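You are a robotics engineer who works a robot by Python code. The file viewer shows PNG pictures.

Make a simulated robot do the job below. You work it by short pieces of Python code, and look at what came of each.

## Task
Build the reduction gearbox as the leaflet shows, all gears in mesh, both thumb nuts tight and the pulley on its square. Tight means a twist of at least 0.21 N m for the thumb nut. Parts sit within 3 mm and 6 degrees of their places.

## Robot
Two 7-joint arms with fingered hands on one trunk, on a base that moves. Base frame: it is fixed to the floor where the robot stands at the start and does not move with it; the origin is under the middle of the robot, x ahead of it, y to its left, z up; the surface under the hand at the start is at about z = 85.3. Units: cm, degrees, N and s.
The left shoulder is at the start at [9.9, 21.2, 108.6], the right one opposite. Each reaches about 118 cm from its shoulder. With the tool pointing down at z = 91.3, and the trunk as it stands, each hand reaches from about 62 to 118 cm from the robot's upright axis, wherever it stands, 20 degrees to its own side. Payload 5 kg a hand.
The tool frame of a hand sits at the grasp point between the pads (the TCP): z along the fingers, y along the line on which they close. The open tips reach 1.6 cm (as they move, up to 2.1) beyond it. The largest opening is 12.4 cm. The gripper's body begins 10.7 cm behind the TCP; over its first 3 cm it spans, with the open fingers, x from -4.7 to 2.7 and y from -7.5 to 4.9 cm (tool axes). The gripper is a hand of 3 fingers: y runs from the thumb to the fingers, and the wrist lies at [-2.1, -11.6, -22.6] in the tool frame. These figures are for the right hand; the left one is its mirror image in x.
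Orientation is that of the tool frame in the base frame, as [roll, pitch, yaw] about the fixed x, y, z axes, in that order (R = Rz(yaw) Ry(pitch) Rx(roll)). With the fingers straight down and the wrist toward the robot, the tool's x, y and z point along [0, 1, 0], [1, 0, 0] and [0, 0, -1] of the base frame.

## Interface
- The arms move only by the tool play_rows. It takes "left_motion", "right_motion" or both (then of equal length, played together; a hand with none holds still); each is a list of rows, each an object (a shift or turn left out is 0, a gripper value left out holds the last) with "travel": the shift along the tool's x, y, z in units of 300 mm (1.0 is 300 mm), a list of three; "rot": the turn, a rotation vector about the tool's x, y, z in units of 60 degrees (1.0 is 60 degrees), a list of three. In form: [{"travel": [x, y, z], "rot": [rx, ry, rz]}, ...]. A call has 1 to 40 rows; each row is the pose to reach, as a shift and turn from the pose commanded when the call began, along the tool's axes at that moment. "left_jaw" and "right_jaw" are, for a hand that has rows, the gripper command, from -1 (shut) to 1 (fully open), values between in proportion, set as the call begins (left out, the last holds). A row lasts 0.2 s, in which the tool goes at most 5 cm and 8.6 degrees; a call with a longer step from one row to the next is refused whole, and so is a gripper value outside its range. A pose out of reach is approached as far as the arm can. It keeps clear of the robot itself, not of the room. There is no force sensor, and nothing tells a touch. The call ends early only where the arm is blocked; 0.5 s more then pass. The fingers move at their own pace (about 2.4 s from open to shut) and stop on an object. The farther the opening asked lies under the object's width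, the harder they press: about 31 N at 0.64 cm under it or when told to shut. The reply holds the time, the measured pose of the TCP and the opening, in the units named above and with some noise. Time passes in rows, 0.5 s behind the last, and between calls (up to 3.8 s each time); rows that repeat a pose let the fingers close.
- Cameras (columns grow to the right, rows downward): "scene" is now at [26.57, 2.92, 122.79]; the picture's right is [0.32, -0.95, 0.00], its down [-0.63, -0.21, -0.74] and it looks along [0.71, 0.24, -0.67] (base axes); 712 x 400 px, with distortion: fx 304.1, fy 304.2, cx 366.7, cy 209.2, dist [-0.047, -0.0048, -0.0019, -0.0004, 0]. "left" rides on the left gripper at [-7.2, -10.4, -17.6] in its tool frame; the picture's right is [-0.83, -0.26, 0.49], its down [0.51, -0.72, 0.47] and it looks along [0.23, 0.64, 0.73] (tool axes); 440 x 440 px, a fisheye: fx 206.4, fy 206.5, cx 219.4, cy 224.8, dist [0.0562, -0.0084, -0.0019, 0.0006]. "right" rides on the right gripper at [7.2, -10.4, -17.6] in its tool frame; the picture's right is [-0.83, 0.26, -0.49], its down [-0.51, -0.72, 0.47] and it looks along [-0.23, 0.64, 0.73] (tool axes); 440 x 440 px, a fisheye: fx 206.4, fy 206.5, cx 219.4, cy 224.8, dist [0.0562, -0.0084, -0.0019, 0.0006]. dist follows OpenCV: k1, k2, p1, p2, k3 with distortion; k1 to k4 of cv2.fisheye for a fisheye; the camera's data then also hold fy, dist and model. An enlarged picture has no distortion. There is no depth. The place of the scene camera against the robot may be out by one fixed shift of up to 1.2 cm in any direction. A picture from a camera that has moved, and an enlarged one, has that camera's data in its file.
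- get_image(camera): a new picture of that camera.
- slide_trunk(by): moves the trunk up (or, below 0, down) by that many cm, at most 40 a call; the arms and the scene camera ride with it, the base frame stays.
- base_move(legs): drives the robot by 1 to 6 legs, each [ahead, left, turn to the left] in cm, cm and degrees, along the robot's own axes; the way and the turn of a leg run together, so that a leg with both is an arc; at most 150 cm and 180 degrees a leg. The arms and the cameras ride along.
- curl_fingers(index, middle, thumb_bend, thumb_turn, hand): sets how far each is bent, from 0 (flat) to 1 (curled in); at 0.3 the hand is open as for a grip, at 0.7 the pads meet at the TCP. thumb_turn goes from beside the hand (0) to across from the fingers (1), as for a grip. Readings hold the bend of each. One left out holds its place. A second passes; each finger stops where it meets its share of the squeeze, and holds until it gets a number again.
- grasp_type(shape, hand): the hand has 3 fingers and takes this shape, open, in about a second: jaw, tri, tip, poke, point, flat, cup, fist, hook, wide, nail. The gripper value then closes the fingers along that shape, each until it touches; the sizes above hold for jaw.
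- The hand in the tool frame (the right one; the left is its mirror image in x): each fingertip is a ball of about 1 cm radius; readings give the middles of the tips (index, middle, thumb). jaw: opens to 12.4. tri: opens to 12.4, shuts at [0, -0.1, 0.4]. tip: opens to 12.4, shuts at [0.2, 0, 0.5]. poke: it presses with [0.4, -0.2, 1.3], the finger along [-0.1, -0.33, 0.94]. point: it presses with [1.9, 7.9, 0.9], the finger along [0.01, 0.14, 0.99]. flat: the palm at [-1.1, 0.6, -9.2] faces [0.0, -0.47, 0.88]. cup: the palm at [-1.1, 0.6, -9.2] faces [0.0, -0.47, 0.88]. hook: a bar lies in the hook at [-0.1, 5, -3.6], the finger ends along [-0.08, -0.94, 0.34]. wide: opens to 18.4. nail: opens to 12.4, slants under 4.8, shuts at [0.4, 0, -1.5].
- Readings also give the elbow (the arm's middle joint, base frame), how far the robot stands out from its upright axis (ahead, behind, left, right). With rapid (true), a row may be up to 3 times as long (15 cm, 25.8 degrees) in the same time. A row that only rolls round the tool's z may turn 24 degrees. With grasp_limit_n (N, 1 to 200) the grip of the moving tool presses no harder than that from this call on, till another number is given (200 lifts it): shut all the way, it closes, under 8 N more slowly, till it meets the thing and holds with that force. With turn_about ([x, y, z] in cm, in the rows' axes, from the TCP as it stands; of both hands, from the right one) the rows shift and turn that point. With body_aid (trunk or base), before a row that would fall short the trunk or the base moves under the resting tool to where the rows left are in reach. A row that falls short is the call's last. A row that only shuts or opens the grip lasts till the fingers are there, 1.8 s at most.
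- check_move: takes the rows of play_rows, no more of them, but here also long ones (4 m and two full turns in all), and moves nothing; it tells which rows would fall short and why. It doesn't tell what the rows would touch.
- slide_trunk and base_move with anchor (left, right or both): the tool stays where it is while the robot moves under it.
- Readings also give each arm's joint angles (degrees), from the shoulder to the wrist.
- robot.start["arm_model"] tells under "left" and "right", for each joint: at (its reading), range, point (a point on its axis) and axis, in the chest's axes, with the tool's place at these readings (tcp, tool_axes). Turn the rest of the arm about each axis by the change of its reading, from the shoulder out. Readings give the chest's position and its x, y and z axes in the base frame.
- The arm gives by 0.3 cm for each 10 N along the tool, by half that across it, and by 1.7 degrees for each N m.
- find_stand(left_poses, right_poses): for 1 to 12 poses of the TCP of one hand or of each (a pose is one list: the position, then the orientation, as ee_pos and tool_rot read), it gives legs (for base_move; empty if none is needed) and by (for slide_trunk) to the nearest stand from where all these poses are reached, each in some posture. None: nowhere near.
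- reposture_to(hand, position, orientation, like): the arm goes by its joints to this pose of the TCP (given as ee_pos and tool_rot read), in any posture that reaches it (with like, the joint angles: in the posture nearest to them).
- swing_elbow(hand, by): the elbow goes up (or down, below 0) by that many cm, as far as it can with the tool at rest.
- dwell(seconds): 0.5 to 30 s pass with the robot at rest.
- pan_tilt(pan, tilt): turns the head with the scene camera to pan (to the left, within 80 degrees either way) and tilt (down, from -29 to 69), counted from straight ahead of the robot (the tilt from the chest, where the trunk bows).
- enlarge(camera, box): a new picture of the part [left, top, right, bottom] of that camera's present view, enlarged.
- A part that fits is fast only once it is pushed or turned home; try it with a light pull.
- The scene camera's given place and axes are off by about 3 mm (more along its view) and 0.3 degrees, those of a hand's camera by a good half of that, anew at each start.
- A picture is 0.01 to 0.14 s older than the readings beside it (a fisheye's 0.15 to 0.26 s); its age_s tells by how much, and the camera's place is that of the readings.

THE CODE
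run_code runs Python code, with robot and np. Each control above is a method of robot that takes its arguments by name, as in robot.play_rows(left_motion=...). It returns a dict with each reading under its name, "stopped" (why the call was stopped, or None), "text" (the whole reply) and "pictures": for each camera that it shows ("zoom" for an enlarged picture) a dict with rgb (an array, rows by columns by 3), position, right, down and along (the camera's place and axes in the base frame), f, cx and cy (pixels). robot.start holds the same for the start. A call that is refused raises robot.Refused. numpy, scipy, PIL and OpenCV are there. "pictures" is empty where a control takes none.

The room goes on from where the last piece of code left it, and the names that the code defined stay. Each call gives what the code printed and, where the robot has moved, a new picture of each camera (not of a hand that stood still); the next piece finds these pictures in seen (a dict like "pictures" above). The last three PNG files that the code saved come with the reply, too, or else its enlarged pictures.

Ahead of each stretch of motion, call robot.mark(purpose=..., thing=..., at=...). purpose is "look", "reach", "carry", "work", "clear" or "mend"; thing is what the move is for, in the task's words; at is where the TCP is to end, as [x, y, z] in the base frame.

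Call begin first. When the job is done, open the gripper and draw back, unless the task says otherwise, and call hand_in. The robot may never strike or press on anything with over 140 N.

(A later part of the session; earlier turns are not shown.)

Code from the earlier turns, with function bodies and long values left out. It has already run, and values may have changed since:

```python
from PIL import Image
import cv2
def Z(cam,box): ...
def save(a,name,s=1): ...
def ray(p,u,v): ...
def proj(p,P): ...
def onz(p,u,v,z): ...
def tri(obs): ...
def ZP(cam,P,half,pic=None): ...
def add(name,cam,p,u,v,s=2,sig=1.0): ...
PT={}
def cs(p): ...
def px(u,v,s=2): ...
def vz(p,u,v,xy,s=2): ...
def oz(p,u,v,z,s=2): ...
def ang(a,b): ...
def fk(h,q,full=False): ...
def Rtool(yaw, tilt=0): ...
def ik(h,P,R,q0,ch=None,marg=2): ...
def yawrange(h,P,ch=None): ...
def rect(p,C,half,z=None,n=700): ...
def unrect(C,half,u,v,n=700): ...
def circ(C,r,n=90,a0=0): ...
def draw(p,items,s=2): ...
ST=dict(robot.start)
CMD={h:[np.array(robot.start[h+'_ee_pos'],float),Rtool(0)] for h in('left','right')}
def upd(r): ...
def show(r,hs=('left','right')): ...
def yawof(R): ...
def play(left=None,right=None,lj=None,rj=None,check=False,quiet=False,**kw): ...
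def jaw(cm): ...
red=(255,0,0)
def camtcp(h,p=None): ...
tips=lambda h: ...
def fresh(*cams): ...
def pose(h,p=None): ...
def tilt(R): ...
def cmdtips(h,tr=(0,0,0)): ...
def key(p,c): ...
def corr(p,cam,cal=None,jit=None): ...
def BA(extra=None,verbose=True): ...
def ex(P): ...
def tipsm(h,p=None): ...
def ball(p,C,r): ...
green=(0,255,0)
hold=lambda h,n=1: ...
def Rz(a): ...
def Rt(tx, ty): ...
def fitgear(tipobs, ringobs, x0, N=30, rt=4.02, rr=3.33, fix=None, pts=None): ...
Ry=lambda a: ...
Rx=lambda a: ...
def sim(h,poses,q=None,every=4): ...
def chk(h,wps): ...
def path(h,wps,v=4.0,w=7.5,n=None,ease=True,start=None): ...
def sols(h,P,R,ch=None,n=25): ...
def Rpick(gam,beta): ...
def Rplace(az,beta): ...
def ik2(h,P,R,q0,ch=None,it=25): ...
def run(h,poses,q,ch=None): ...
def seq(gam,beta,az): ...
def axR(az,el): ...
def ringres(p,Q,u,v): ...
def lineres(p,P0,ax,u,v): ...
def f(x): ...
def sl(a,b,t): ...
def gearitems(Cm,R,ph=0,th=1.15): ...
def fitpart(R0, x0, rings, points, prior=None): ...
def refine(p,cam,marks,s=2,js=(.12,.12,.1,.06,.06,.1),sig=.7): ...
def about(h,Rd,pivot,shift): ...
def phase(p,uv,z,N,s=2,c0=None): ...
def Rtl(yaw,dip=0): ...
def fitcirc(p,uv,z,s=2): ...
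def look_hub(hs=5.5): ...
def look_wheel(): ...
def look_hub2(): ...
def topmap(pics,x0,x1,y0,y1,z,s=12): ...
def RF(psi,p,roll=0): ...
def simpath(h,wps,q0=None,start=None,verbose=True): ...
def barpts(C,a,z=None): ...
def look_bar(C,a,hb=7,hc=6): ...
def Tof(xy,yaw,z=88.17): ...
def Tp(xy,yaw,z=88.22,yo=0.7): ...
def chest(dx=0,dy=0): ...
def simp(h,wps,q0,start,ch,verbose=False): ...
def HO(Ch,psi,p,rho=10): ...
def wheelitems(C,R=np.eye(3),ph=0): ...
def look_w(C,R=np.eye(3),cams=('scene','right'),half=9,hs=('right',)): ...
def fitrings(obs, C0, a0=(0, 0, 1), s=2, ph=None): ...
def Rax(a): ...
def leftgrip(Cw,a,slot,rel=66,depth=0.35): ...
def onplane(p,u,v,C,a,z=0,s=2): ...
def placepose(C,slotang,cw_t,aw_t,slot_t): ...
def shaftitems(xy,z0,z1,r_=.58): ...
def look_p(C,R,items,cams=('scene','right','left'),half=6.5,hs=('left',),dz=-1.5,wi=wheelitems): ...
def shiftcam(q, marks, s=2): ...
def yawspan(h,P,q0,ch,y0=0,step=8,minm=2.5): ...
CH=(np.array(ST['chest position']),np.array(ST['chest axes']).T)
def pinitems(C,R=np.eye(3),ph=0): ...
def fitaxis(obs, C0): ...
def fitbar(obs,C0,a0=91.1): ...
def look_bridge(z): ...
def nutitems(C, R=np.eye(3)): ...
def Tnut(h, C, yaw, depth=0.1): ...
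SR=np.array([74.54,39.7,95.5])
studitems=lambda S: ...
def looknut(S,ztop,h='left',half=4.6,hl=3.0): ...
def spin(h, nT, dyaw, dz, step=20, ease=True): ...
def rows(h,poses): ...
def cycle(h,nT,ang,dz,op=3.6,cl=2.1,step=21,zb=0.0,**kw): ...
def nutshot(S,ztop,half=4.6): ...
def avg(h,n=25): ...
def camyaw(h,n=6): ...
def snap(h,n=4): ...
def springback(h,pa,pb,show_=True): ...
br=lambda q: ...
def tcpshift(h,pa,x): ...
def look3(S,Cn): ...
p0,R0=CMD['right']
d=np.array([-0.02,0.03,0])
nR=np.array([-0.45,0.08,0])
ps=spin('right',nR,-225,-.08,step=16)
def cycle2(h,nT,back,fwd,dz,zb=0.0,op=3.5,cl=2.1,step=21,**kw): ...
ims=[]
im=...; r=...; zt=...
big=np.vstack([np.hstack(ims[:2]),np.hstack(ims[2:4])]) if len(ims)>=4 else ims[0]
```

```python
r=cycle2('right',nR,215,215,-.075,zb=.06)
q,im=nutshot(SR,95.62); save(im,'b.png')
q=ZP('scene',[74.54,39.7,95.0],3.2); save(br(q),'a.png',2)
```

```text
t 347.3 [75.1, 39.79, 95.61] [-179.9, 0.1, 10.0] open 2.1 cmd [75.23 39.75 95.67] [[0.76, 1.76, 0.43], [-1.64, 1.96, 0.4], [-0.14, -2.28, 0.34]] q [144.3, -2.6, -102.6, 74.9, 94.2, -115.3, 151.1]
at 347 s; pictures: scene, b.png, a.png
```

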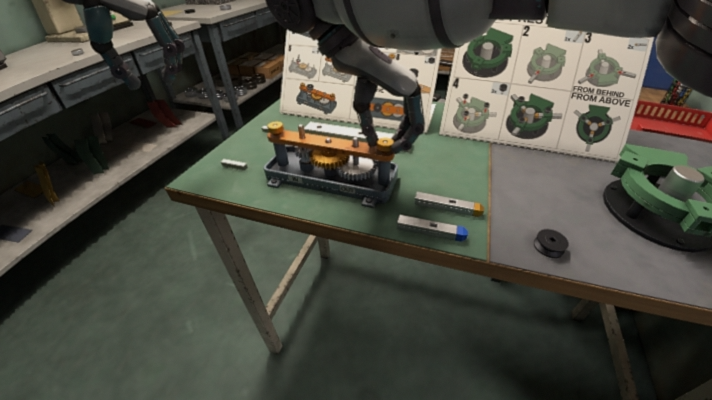

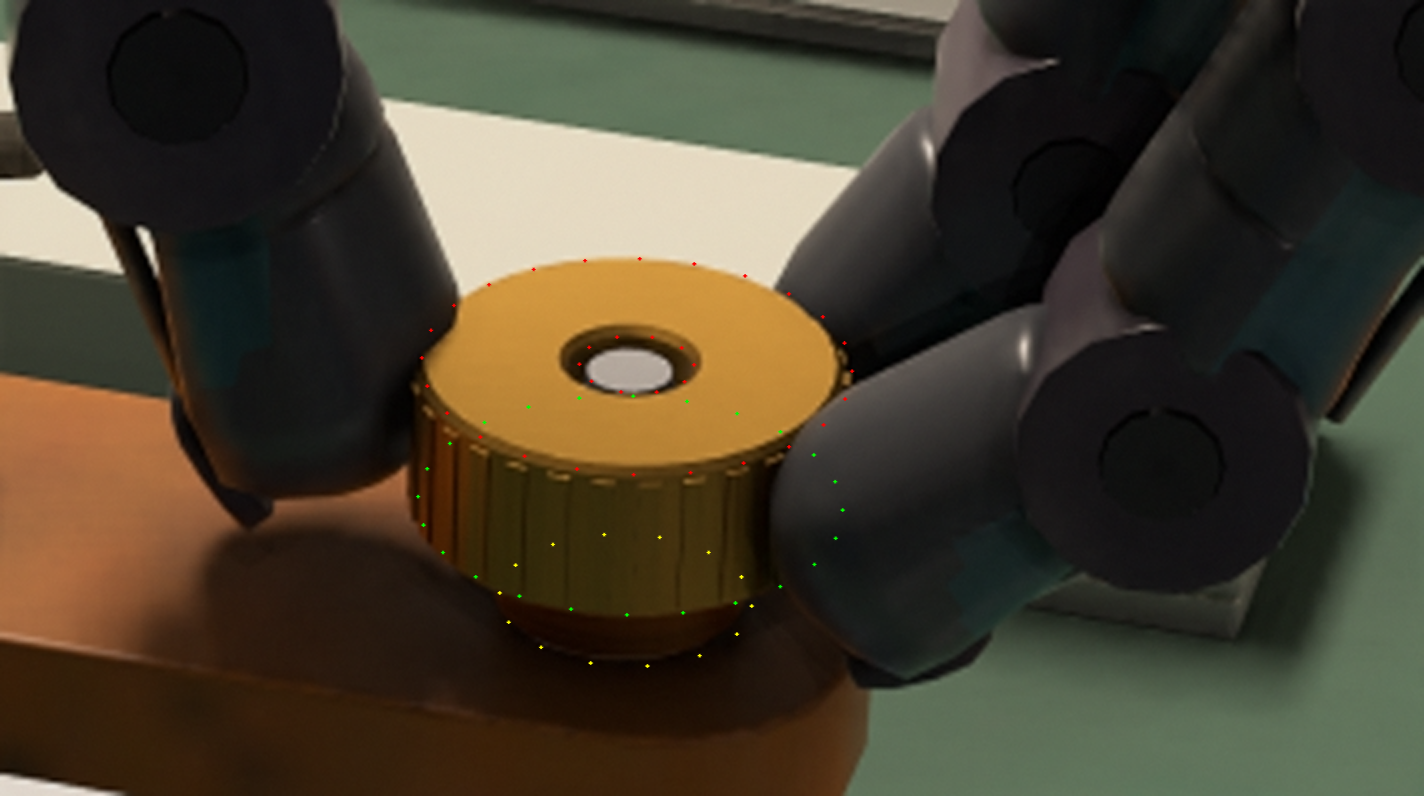

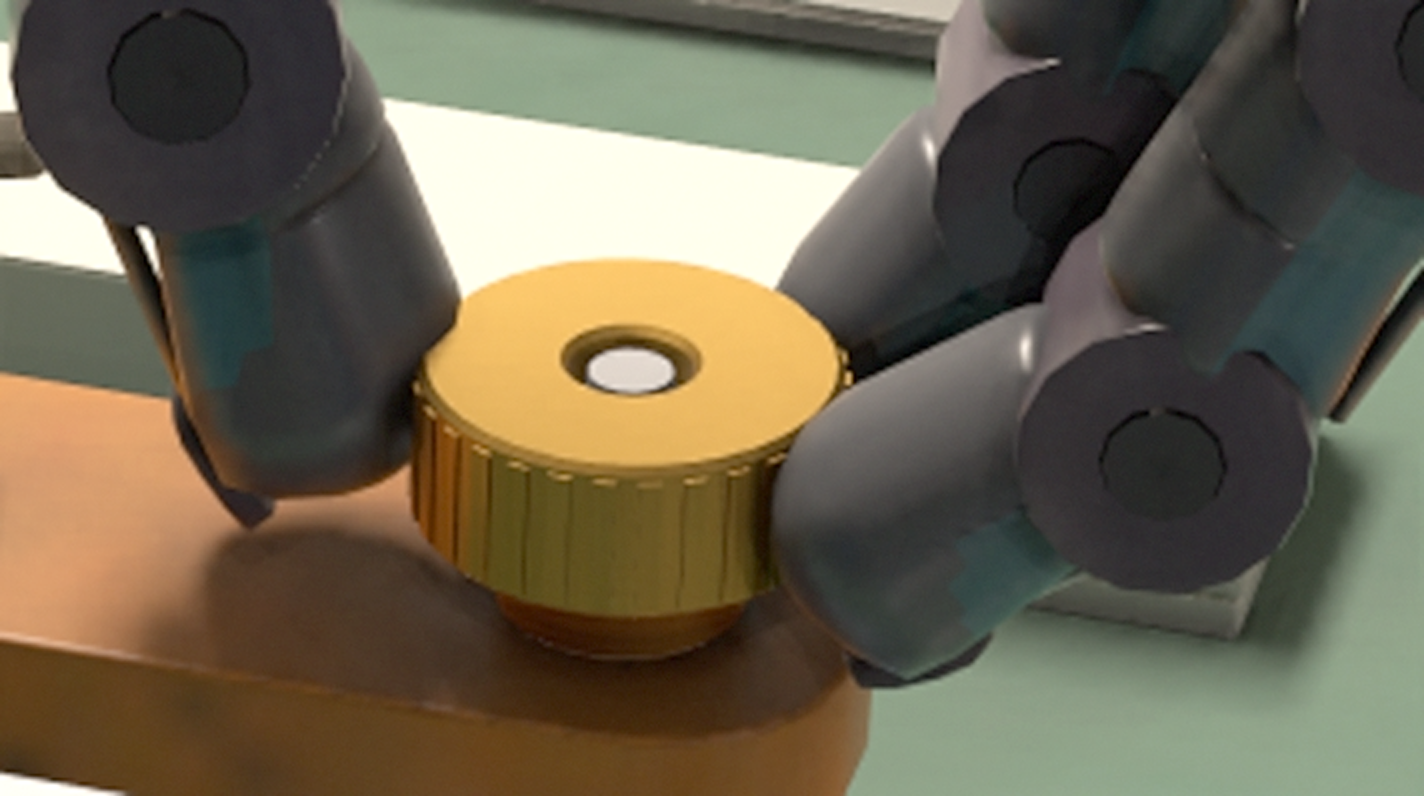

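```python
robot.mark(purpose='work',thing='right thumb nut (tighten)',at=[75.05,40.05,95.62])
r=cycle2('right',nR,145,125,-.03,zb=-.02,cl=1.65,step=13,grasp_limit_n=200)
camyaw('right',1)
fresh('scene'); q1=ZP('scene',[74.54,39.7,95.0],3.2); save(br(q1),'a.png',2)
```

```text
t 354.5 [75.55, 40.25, 95.51] [-179.9, -0.6, 30.5] open 1.78 cmd [75.15 39.89 95.62] [[0.8, 1.07, 0.21], [-1.55, 2.1, 0.57], [0.51, -1.51, 0.18]] q [146.7, 0.4, -104.6, 83.2, 87.2, -105.9, 136.2]
pos err/rot err mean [ 0.53  0.54  0.01  0.28 -0.48  0.59] sd [0. 0. 0. 0. 0. 0.]
at 354 s; pictures: scene, right, a.png
```

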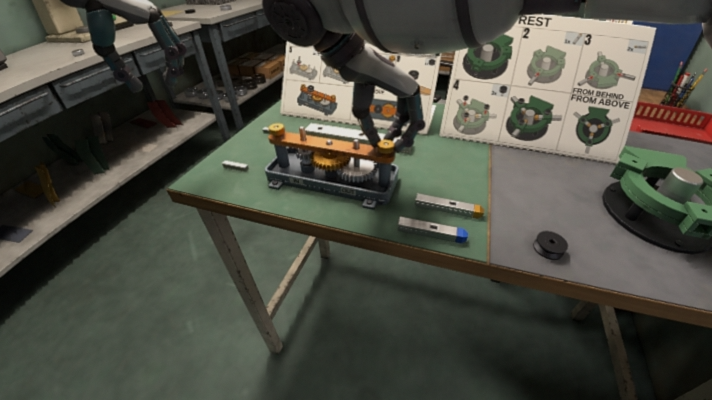

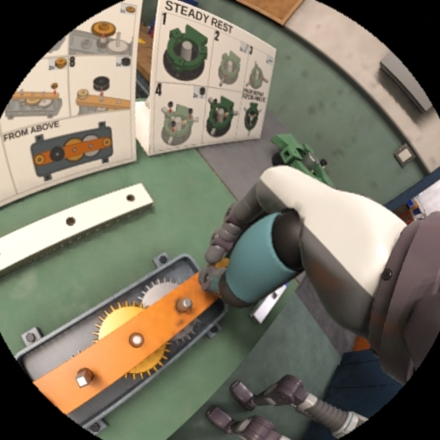

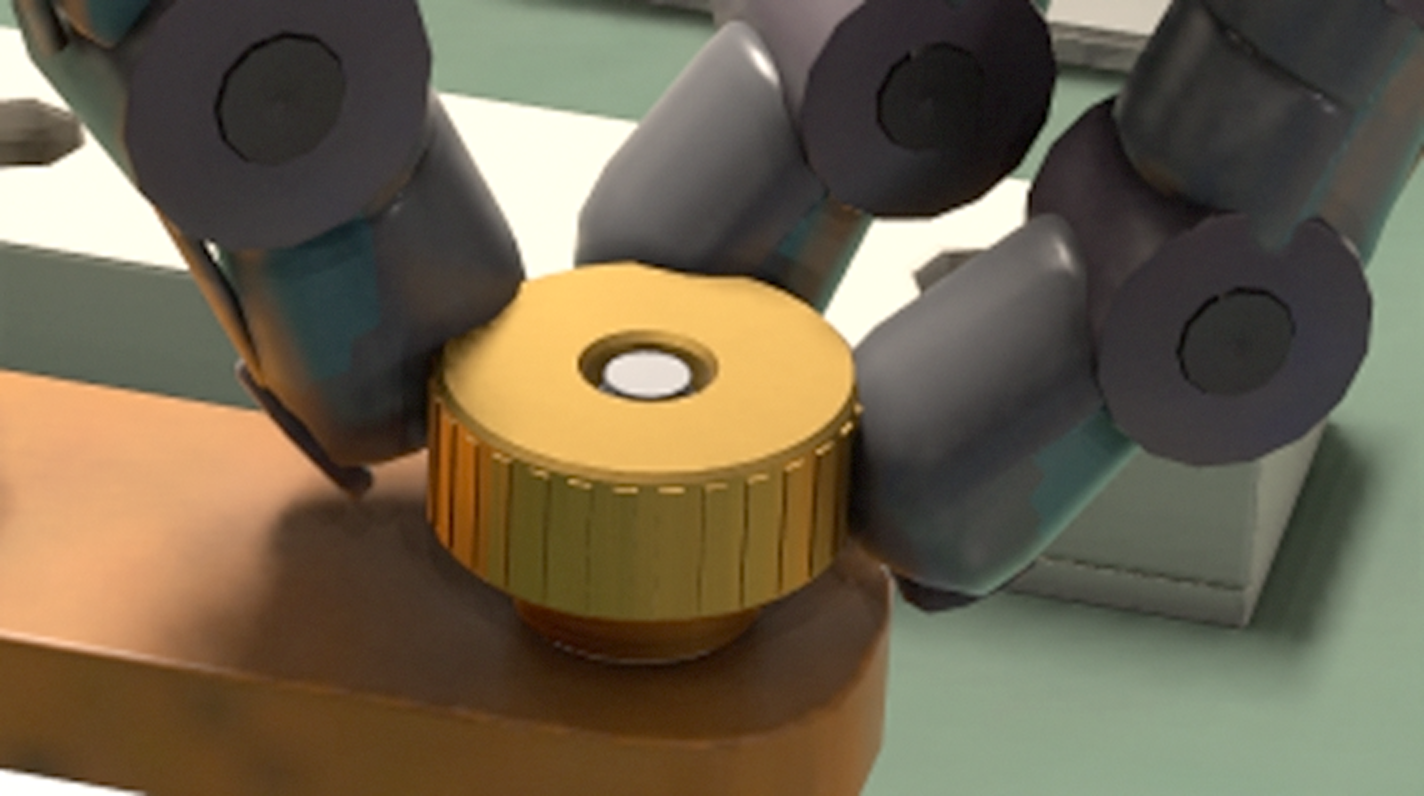

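```python
pa=snap('right',3)
robot.mark(purpose='clear',thing='right thumb nut',at=[float(x) for x in CMD['right'][0]])
r=play(right=hold('right',2),rj=jaw(3.5))
pb=snap('right'); x=springback('right',pa,pb); camyaw('right',1); s=tcpshift('right',pa,x)
fresh('scene'); q2=ZP('scene',[74.54,39.7,95.0],3.2); save(br(q2),'a.png',2)
```

```text
t 356.2 stopped None
right [75.07, 39.95, 95.5] [-179.8, 0.1, 30.4] open 3.49 cmd [75.15 39.89 95.62] 
  tips [[0.77, 2.67, 0.49], [-1.64, 2.66, 0.55], [0.01, -2.91, 0.45]] q [146.6, 0.5, -104.6, 83.5, 87.6, -106.4, 136.3] elbow [55.11, 7.02, 125.09]
n 319 turn deg [-0.14  0.89 -0.78] cam shift [-0.04 -0.35  0.08] med res 0.079
pos err/rot err mean [-0.09  0.09 -0.17  0.02 -0.01  0.28] sd [0. 0. 0. 0. 0. 0.]
TCP shift [-0.48 -0.38  0.13] in tool [-0.61  0.09 -0.13] rot in tool [ 0.32 -0.84  0.79]
at 356 s; pictures: scene, right, a.png
```

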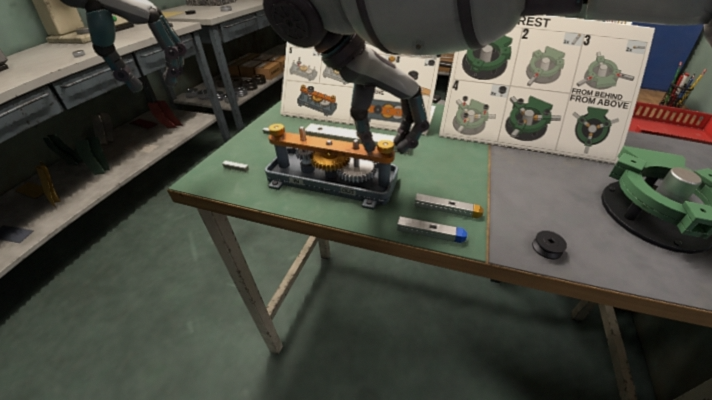

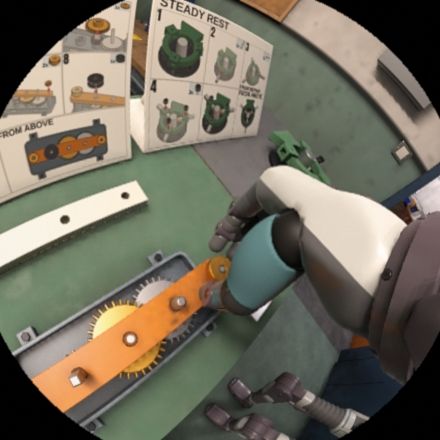

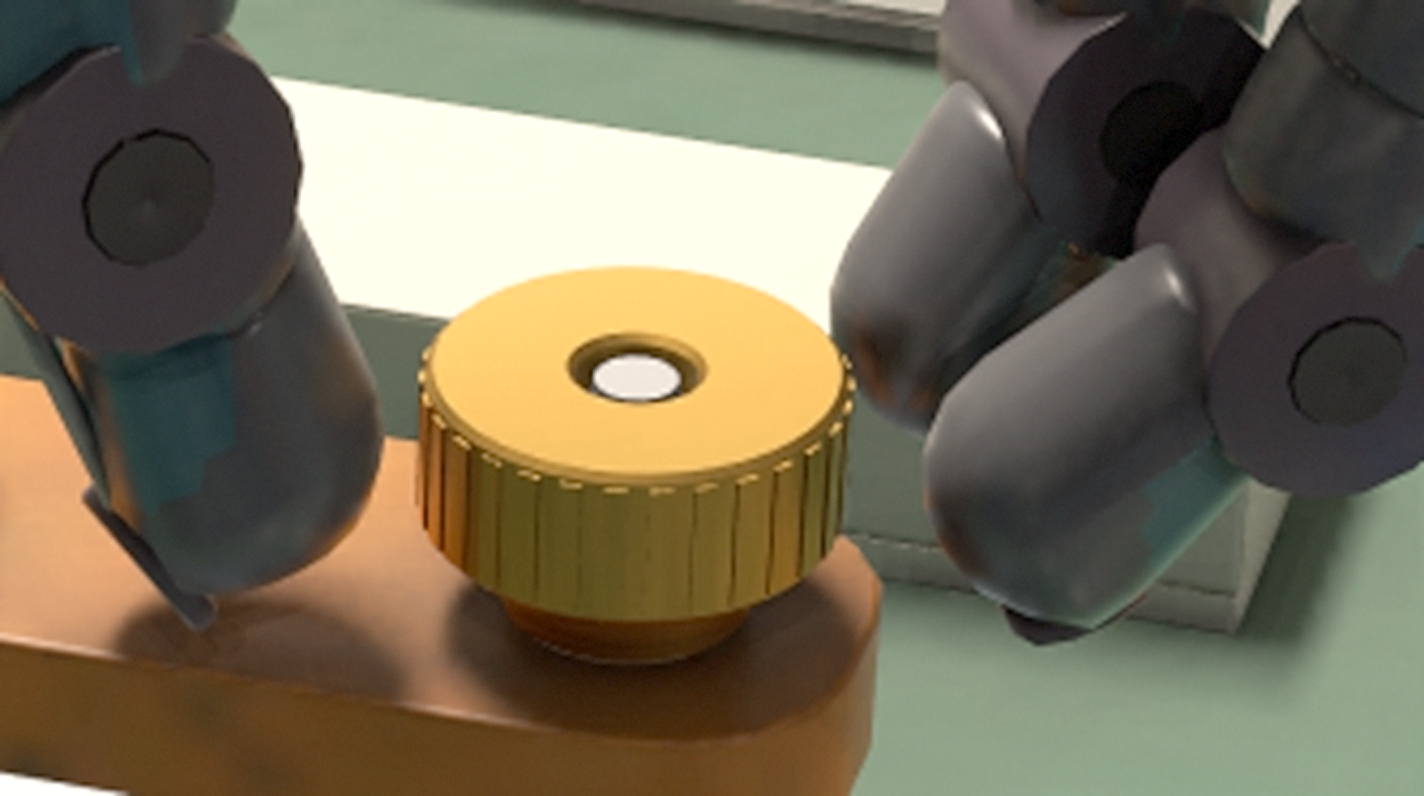

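```python
fresh('scene','right','left')
PU=np.array([67.85,9.22,87.06])
qp=corr(ZP('scene',PU-[0,0,.8],4.5),'scene'); im=draw(qp,[(circ(PU,2.4,24),red),(circ(PU-[0,0,1.79],2.4,24),green)]); save(np.clip((im/255.)**.55*300,0,255).astype(np.uint8),'a.png')
z=Z('right',[50,40,140,130]); save(z['rgb'],'b.png',2)
qi=corr(ZP('right',PT['tIN']-[0,0,1],2.0),'right'); save(draw(qi,[(np.array([PT['tIN']]),red)]),'c.png')
```

```text
at 356 s; pictures: a.png, b.png, c.png
```

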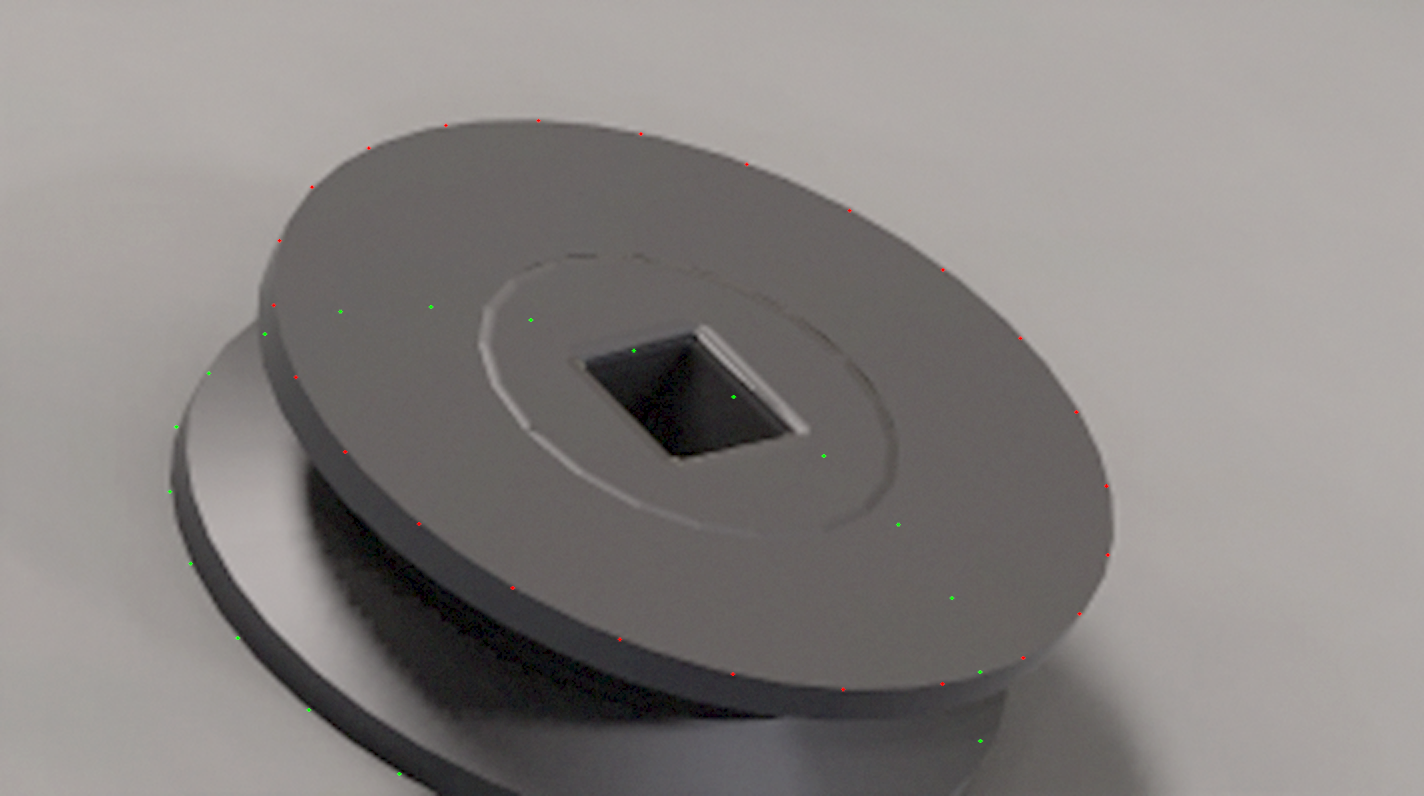

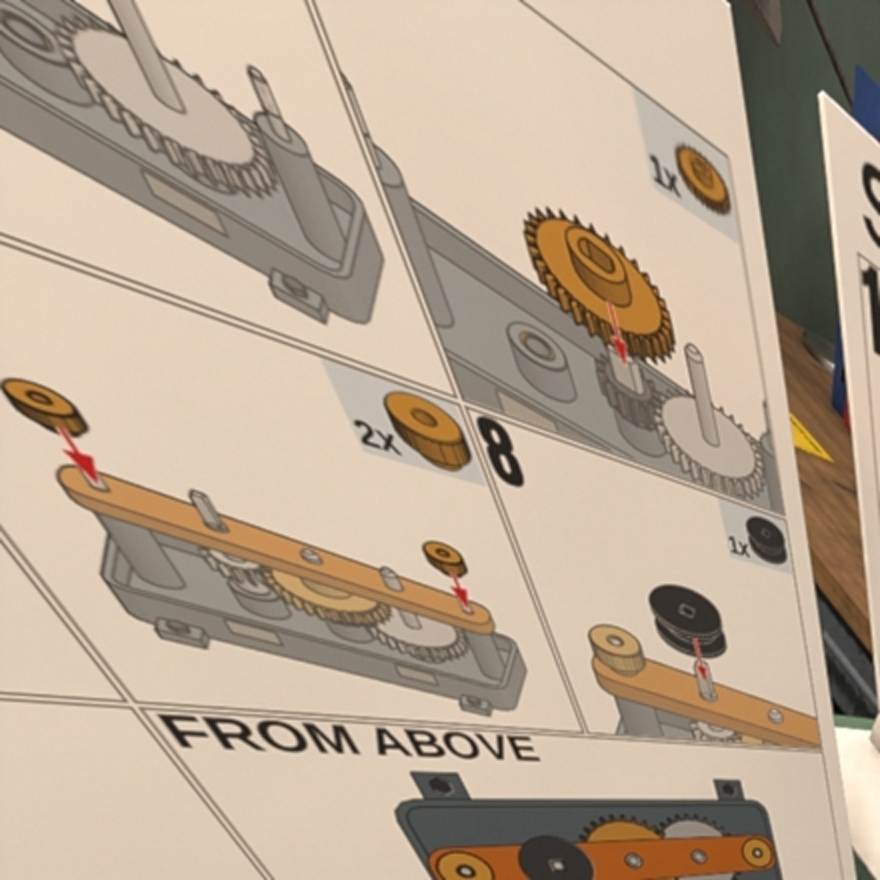

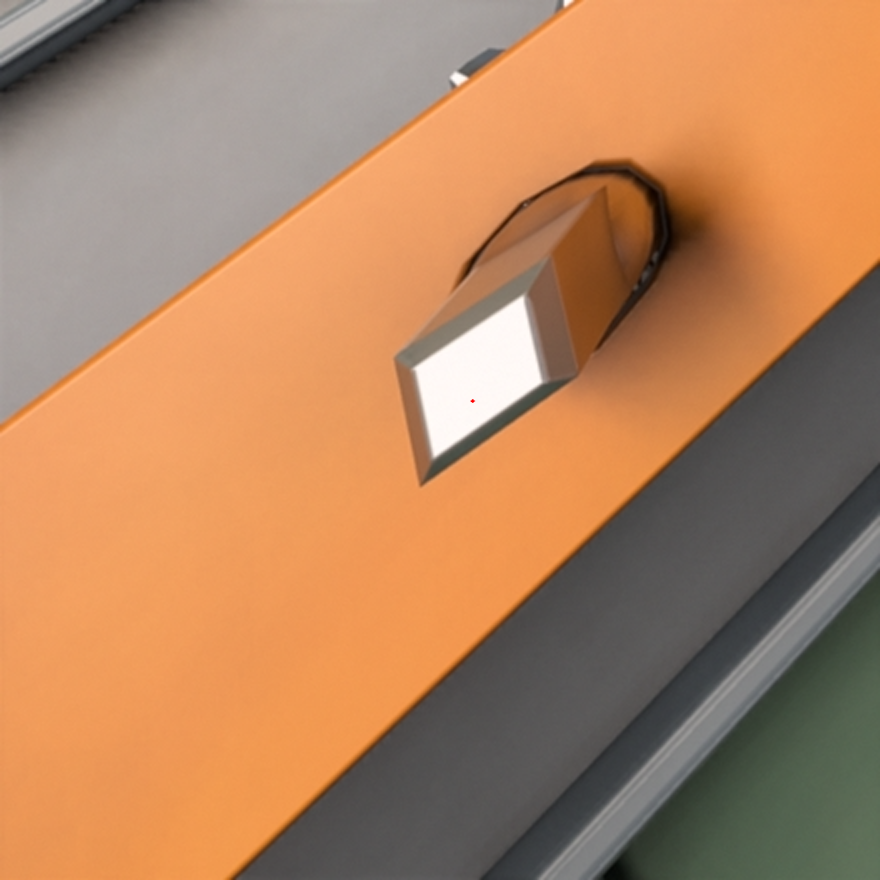

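```python
def sqfit(p,uv,z,s=2):
    Q=np.array([oz(p,*q,z,s) for q in uv]); c=Q.mean(0); d=np.roll(Q,-1,0)-Q
    a=np.degrees(np.arctan2(d[:,1],d[:,0])); a=(a+45)%90-45
    print('centre',np.round(c,2),'sides',np.round(np.linalg.norm(d,axis=1),2),'angles',np.round(a,1),'mean',round(a.mean(),1)); return c,a.mean()
sqfit(qi,[(412,369),(526,293),(543,381),(433,458)],96.3)
sqfit(qi,[(394,358),(552,257),(578,376),(421,486)],96.08)
sqfit(qp,[(570,360),(704,325),(811,431),(677,467)],87.08)
sqfit(qp,[(584,366),(695,335),(790,432),(679,459)],87.03)
z=ZP('left',[99.8,66,89.5],5.5); save(z['rgb'],'a.png',2)
z=ZP('scene',[99.8,66,89.5],8); save(z['rgb'],'b.png',2)
qs=corr(ZP('scene',PT['tIN']-[0,0,1.2],5),'scene'); save(draw(qs,[(np.array([PT['tIN']]),red),(circ([74.23,56.37,93.7],.6,12),green),(circ([74.23,56.37,94.1],.5,12),(0,255,255))]),'c.png')
```

```text
centre [74.34 56.3  96.3 ] sides [0.58 0.56 0.55 0.56] angles [ -9.1 -10.6  -9.1  -8.2] mean -9.3
centre [74.31 56.3  96.08] sides [0.81 0.79 0.8  0.8 ] angles [-10.4  -9.8  -9.5  -9. ] mean -9.7
centre [67.83  9.2  87.08] sides [1.03 0.93 1.02 0.94] angles [35.3 34.4 35.5 34.9] mean 35.0
centre [67.85  9.2  87.03] sides [0.87 0.85 0.83 0.82] angles [36.3 33.3 34.2 35.7] mean 34.9
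at 356 s; pictures: a.png, b.png, c.png
```

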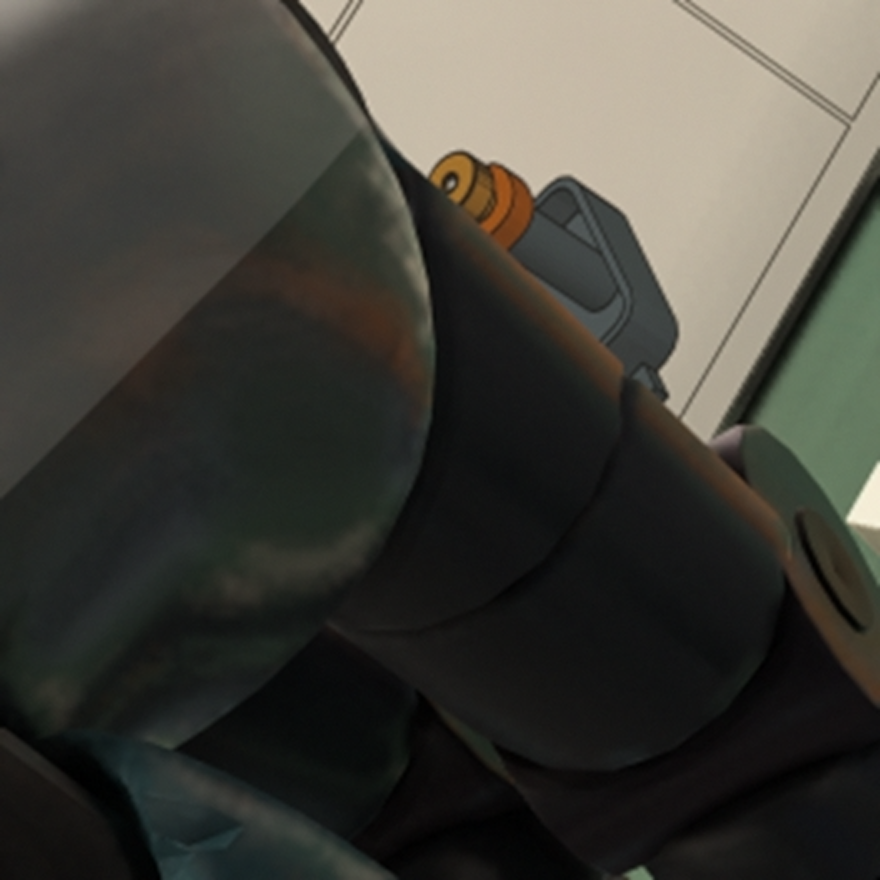

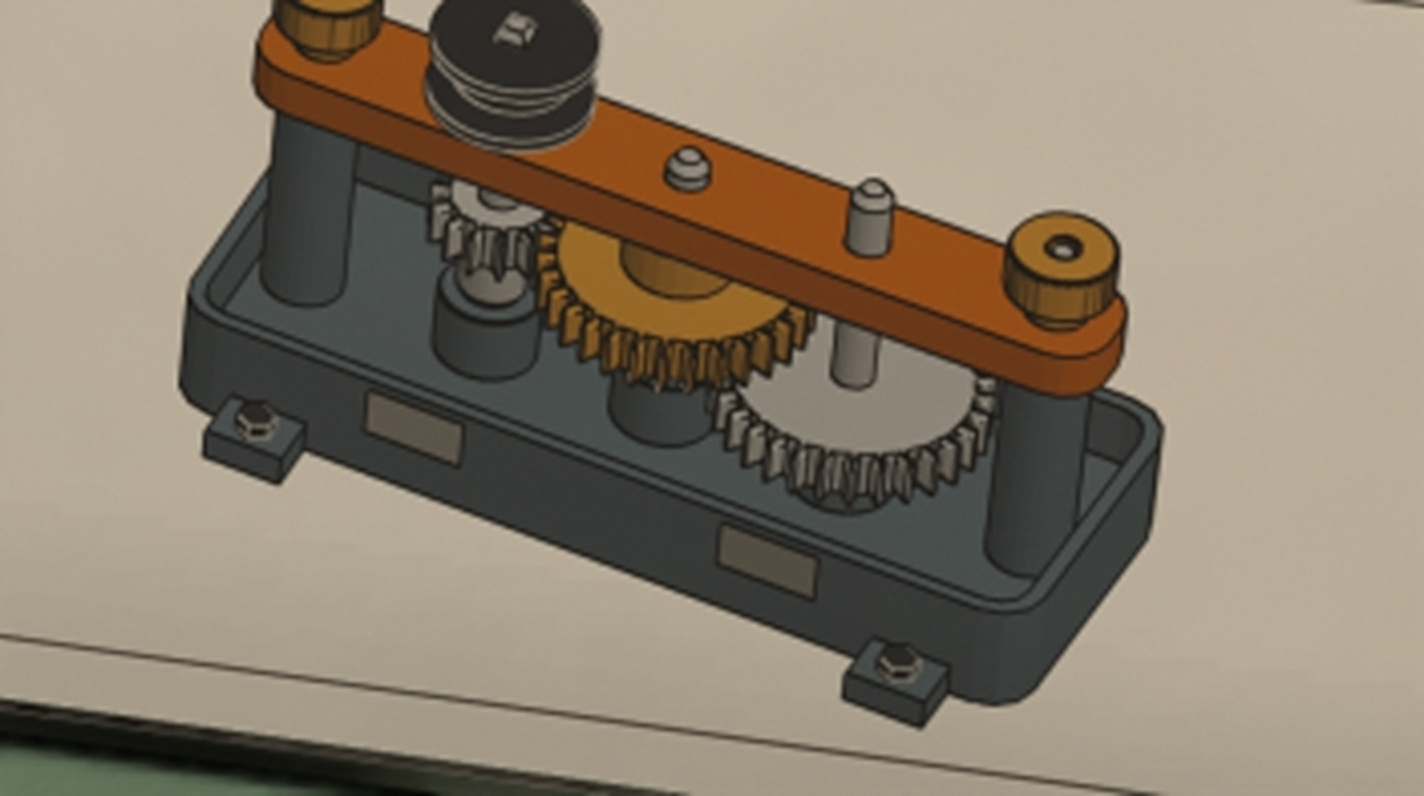

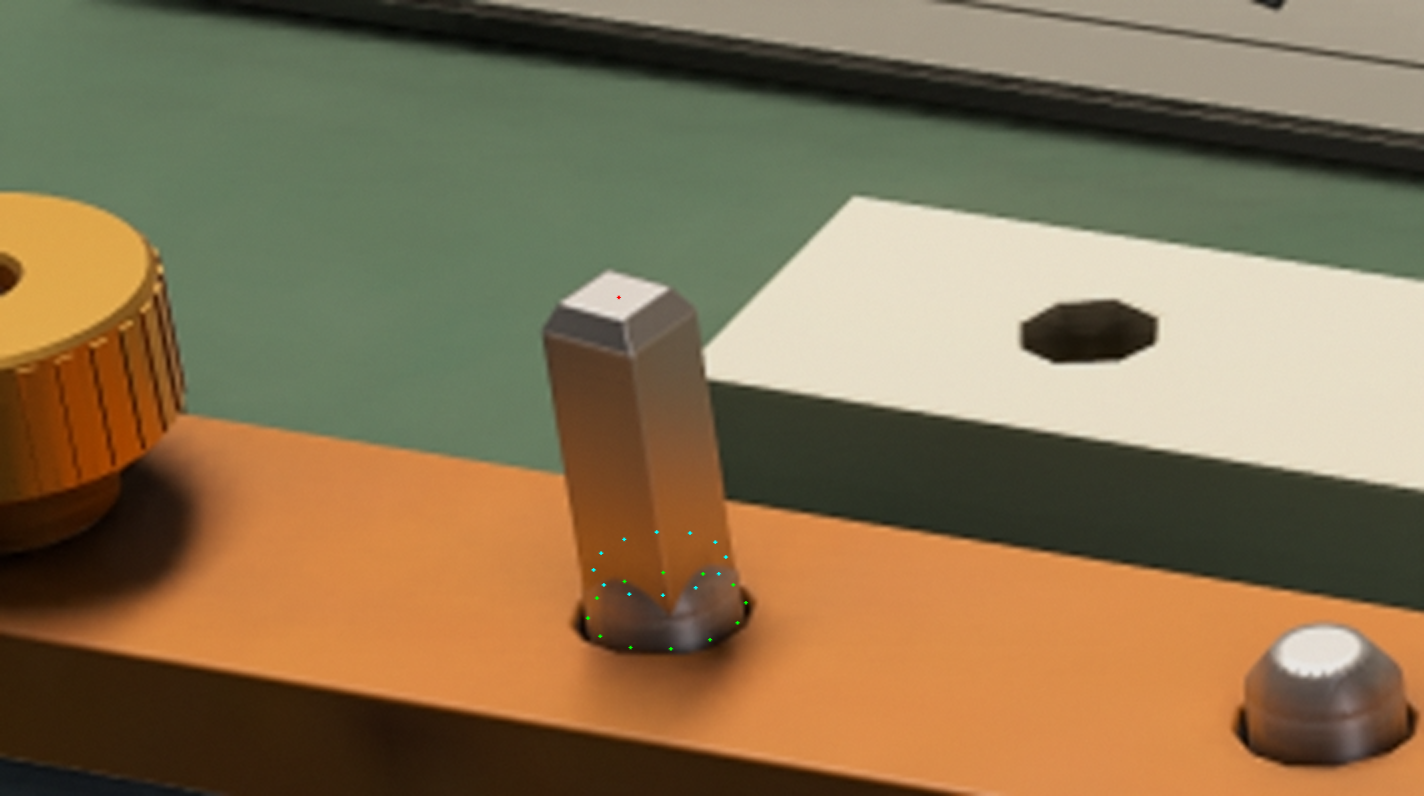

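```python
PU=np.array([67.84,9.21,87.06]); IN=PT['tIN'].copy()
p0,R0=CMD['right']
for yf in (-15,0,15):
    yp=yf+44.5; Rp=Rtool(yp); Tp=PU-Rp@np.array([-.35,0,0])+[0,0,.06]
    w=[(p0+[0,0,3.5],R0),(np.array([70,19,99.]),Rtool(0)),(Tp+[0,0,4],Rp),(Tp,Rp),(Tp+[0,0,4],Rp),(np.array([70,35,101.5]),Rtool(yf+15)),(np.array([74.2,56.7,99]),Rtool(yf)),(np.array([74.2,56.7,95.6]),Rtool(yf))]
    print(yf); print(simp('right',w,ST['right_joint angles'],CMD['right'],CH,True)[1:])
```

```text
-15
   [75.2 39.9 99.1] err 0.0 marg 9.4 q [ 151.   -0. -106.   82.   92. -106.  134.] elbow [ 53.   7. 128.] wrist [ 68.  49. 122.]
   [70. 19. 99.] err 0.01 marg 13.2 q [142.  42. -92. 121.  69. -84.  80.] elbow [ 46. -26. 119.] wrist [ 58.  17. 122.]
   [67.7  9.5 91.1] err 0.01 marg 19.1 q [128.  61. -86. 125.  72. -64.  39.] elbow [ 36. -36. 110.] wrist [ 59.   2. 114.]
   [67.7  9.5 87.1] err 0.0 marg 18.9 q [124.  61. -87. 125.  67. -62.  40.] elbow [ 36. -36. 108.] wrist [ 59.   2. 110.]
   [67.7  9.5 91.1] err 0.0 marg 19.3 q [126.  61. -84. 125.  72. -65.  39.] elbow [ 36. -36. 109.] wrist [ 59.   2. 114.]
   [ 70.   35.  101.5] err 0.01 marg 19.2 q [139.  22. -85. 110.  68. -93.  86.] elbow [ 54. -11. 120.] wrist [ 58.  33. 124.]
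   [74.2 56.7 99. ] err 0.0 marg 15.1 q [143.  -8. -94.  78.  71. -94.  99.] elbow [ 55.  14. 122.] wrist [ 62.  58. 122.]
   [74.2 56.7 95.6] err 0.0 marg 15.1 q [141.  -8. -95.  79.  69. -93. 101.] elbow [ 55.  14. 120.] wrist [ 62.  58. 118.]
(np.float64(9.4), np.float64(0.01))
0
   [75.2 39.9 99.1] err 0.0 marg 9.4 q [ 151.   -0. -106.   82.   92. -106.  134.] elbow [ 53.   7. 128.] wrist [ 68.  49. 122.]
   [70. 19. 99.] err 0.01 marg 13.2 q [142.  42. -92. 121.  69. -84.  80.] elbow [ 46. -26. 119.] wrist [ 58.  17. 122.]
   [67.6  9.5 91.1] err 0.01 marg 20.6 q [125.  61. -82. 121.  82. -60.  18.] elbow [ 36. -36. 109.] wrist [ 61.  -0. 114.]
   [67.6  9.5 87.1] err 0.0 marg 22.4 q [121.  62. -83. 122.  79. -58.  18.] elbow [ 36. -36. 107.] wrist [ 61.  -0. 110.]
   [67.6  9.5 91.1] err 0.0 marg 22.7 q [123.  61. -81. 121.  82. -61.  18.] elbow [ 36. -36. 108.] wrist [ 61.  -0. 114.]
   [ 70.   35.  101.5] err 0.0 marg 22.2 q [135.  25. -81. 111.  67. -87.  71.] elbow [ 54. -13. 116.] wrist [ 59.  30. 124.]
   [74.2 56.7 99. ] err 0.0 marg 19.0 q [138.  -4. -89.  82.  65. -89.  86.] elbow [ 56.  11. 119.] wrist [ 63.  55. 122.]
   [74.2 56.7 95.6] err 0.0 marg 19.1 q [137.  -4. -91.  83.  64. -88.  87.] elbow [ 56.  11. 118.] wrist [ 63.  55. 118.]
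(np.float64(9.4), np.float64(0.01))
15
   [75.2 39.9 99.1] err 0.0 marg 9.4 q [ 151.   -0. -106.   82.   92. -106.  134.] elbow [ 53.   7. 128.] wrist [ 68.  49. 122.]
   [70. 19. 99.] err 0.01 marg 13.2 q [142.  42. -92. 121.  69. -84.  80.] elbow [ 46. -26. 119.] wrist [ 58.  17. 122.]
   [67.5  9.4 91.1] err 0.01 marg 21.4 q [122.  61. -79. 117.  94. -61.  -4.] elbow [ 36. -36. 108.] wrist [ 64.  -2. 114.]
   [67.5  9.4 87.1] err 0.0 marg 26.6 q [118.  61. -80. 117.  91. -58.  -4.] elbow [ 36. -36. 106.] wrist [ 64.  -2. 110.]
   [67.5  9.4 91.1] err 0.0 marg 26.9 q [121.  61. -78. 117.  94. -61.  -4.] elbow [ 36. -36. 107.] wrist [ 64.  -2. 114.]
   [ 70.   35.  101.5] err 0.0 marg 25.8 q [132.  28. -78. 111.  71. -80.  54.] elbow [ 53. -15. 114.] wrist [ 61.  27. 124.]
   [74.2 56.7 99. ] err 0.0 marg 22.2 q [135.  -1. -85.  85.  63. -84.  71.] elbow [ 57.   8. 116.] wrist [ 64.  52. 122.]
   [74.2 56.7 95.6] err 0.0 marg 22.4 q [133.  -1. -86.  86.  61. -82.  73.] elbow [ 57.   8. 115.] wrist [ 64.  52. 118.]
(np.float64(9.4), np.float64(0.01))
at 356 s; pictures: none, as the robot has not moved
```

```python
Rp=Rtool(44.5); Tp=PU-Rp@np.array([-.35,0,0])+[-.03,-.1,.08]
p0,R0=CMD['right']
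wps=[(p0+[0,0,3.2],R0),(np.array([73.0,31,100.]),Rtool(-32)),(np.array([68.6,13.0,96.5]),Rtool(25)),(Tp+[0,0,3.5],Rp),(Tp,Rp)]
ps=path('right',wps,v=[1.7,4,4.2,3.2,1.2],w=8)
r=play(right=ps,check=True)
if 'every row' in r['text']:
    robot.mark(purpose='reach',thing='pulley',at=[float(x) for x in Tp])
    r=play(right=ps,rj=jaw(6.2))
    fresh('scene','right')
    def pulitems(C,R=np.eye(3),ang=35):
        C=np.array(C,float); f=lambda z,r_,n,a=0: C+circ([0,0,z],r_,n,a)@R.T
        return [(f(0,2.4,36),red),(f(0,.69,4,ang+45),(255,255,0)),(f(-1.79,2.4,36),green)]
    tp=tipsm('right'); print(tp, np.hypot(*(tp[:,:2]-PU[:2]).T), 'in tool',Rp.T@(PU-np.array(ST['right_ee_pos'])))
    o=look_p(PU,np.eye(3),[],cams=('scene','right'),half=5.0,hs=('right',),dz=0,wi=pulitems)
```

```text
20 every row is in reach
right fingertips at the last pose, as now bent (base frame): [[69.0, 11.9, 86.5], [70.7, 10.2, 86.5], [65.6, 7.4, 86.6]]
t 360.6 stopped None
right [67.37, 9.4, 86.98] [179.8, 0.1, 134.9] open 5.97 cmd [67.56  9.36 87.14] 
  tips [[0.79, 4.01, 0.49], [-1.54, 3.99, 0.53], [0.01, -4.07, 0.46]] q [140.4, 60.9, -106.7, 121.8, 81.8, -47.3, 19.8] elbow [35.53, -36.09, 114.73]
[[69.84 12.94 86.48]
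 [71.47 11.27 86.45]
 [64.67  6.68 86.48]] [4.23 4.18 4.06] in tool [-0.46  0.2  -0.08]
at 361 s; pictures: scene, right, a.png, b.png
```

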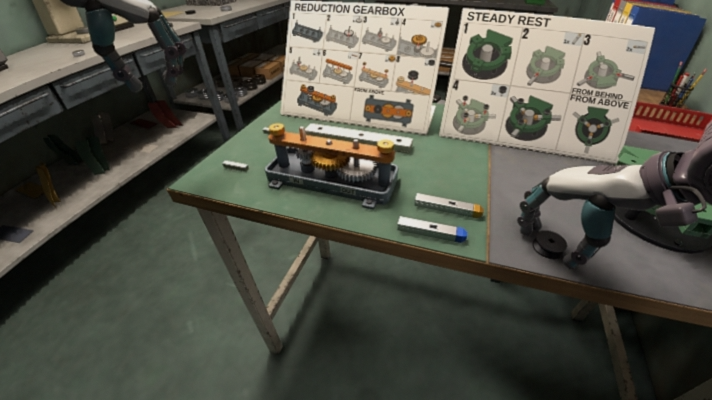

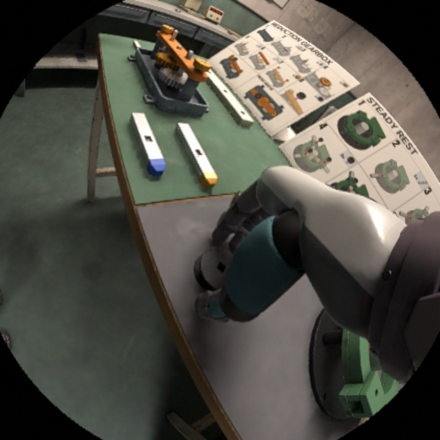

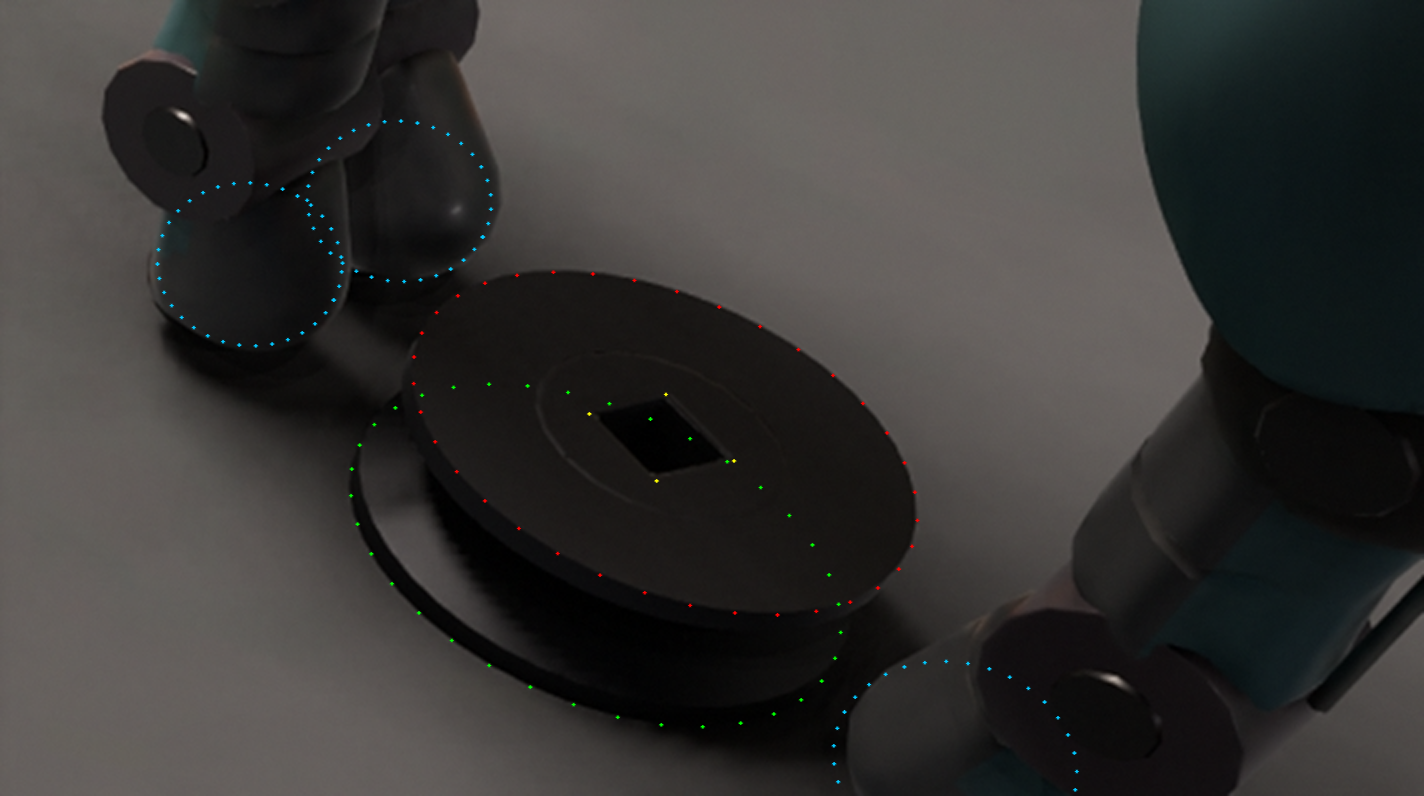

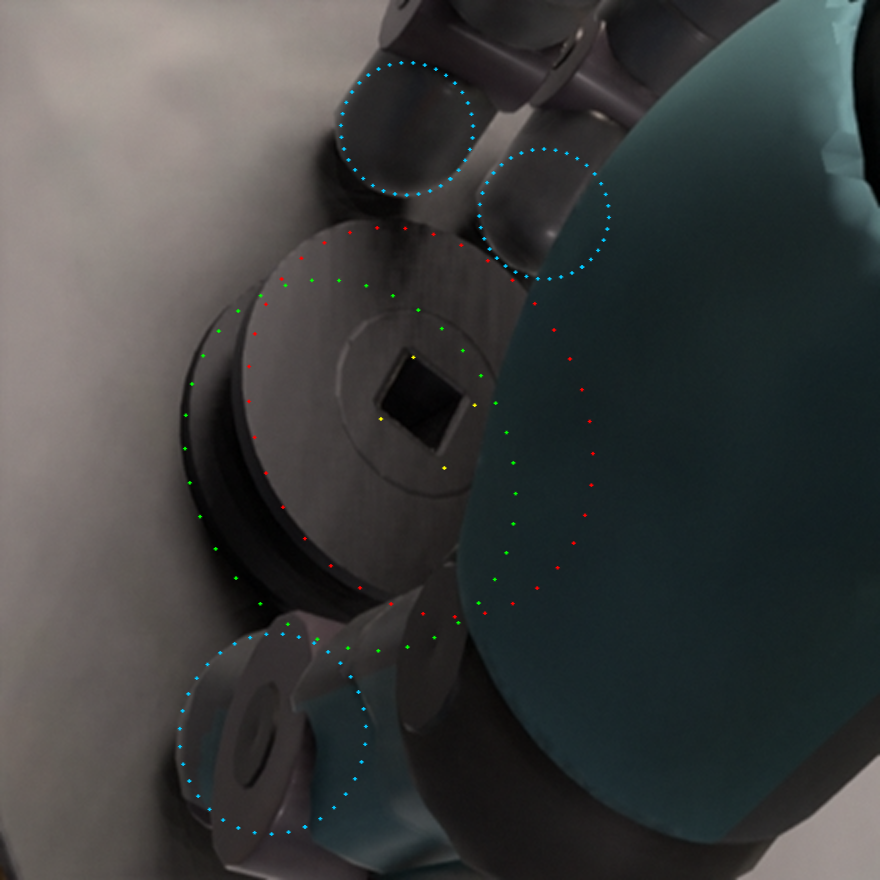

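```python
R=CMD['right'][1]
T=CMD['right'][0]+R@np.array([-0.03,0.08,0])
r=play(right=[(T,R)]*6,rj=jaw(3.6),grasp_limit_n=17)
fresh('scene','right')
o=look_p(PU,np.eye(3),[],cams=('scene','right'),half=4.2,hs=('right',),dz=0,wi=pulitems)
for n in 'ab':
    im=np.array(Image.open(n+'.png')); save(np.clip((im/255.)**.65*300,0,255).astype(np.uint8),n+'.png')
```

```text
t 361.9 stopped None
right [67.72, 9.41, 86.9] [179.8, 0.1, 134.9] open 3.94 cmd [67.64  9.39 87.14] 
  tips [[0.86, 2.78, 0.55], [-1.59, 2.93, 0.3], [-0.03, -2.98, 0.36]] q [140.4, 60.8, -106.6, 121.7, 81.9, -47.3, 19.7] elbow [35.53, -36.09, 114.73]
at 362 s; pictures: scene, right, a.png, b.png
```

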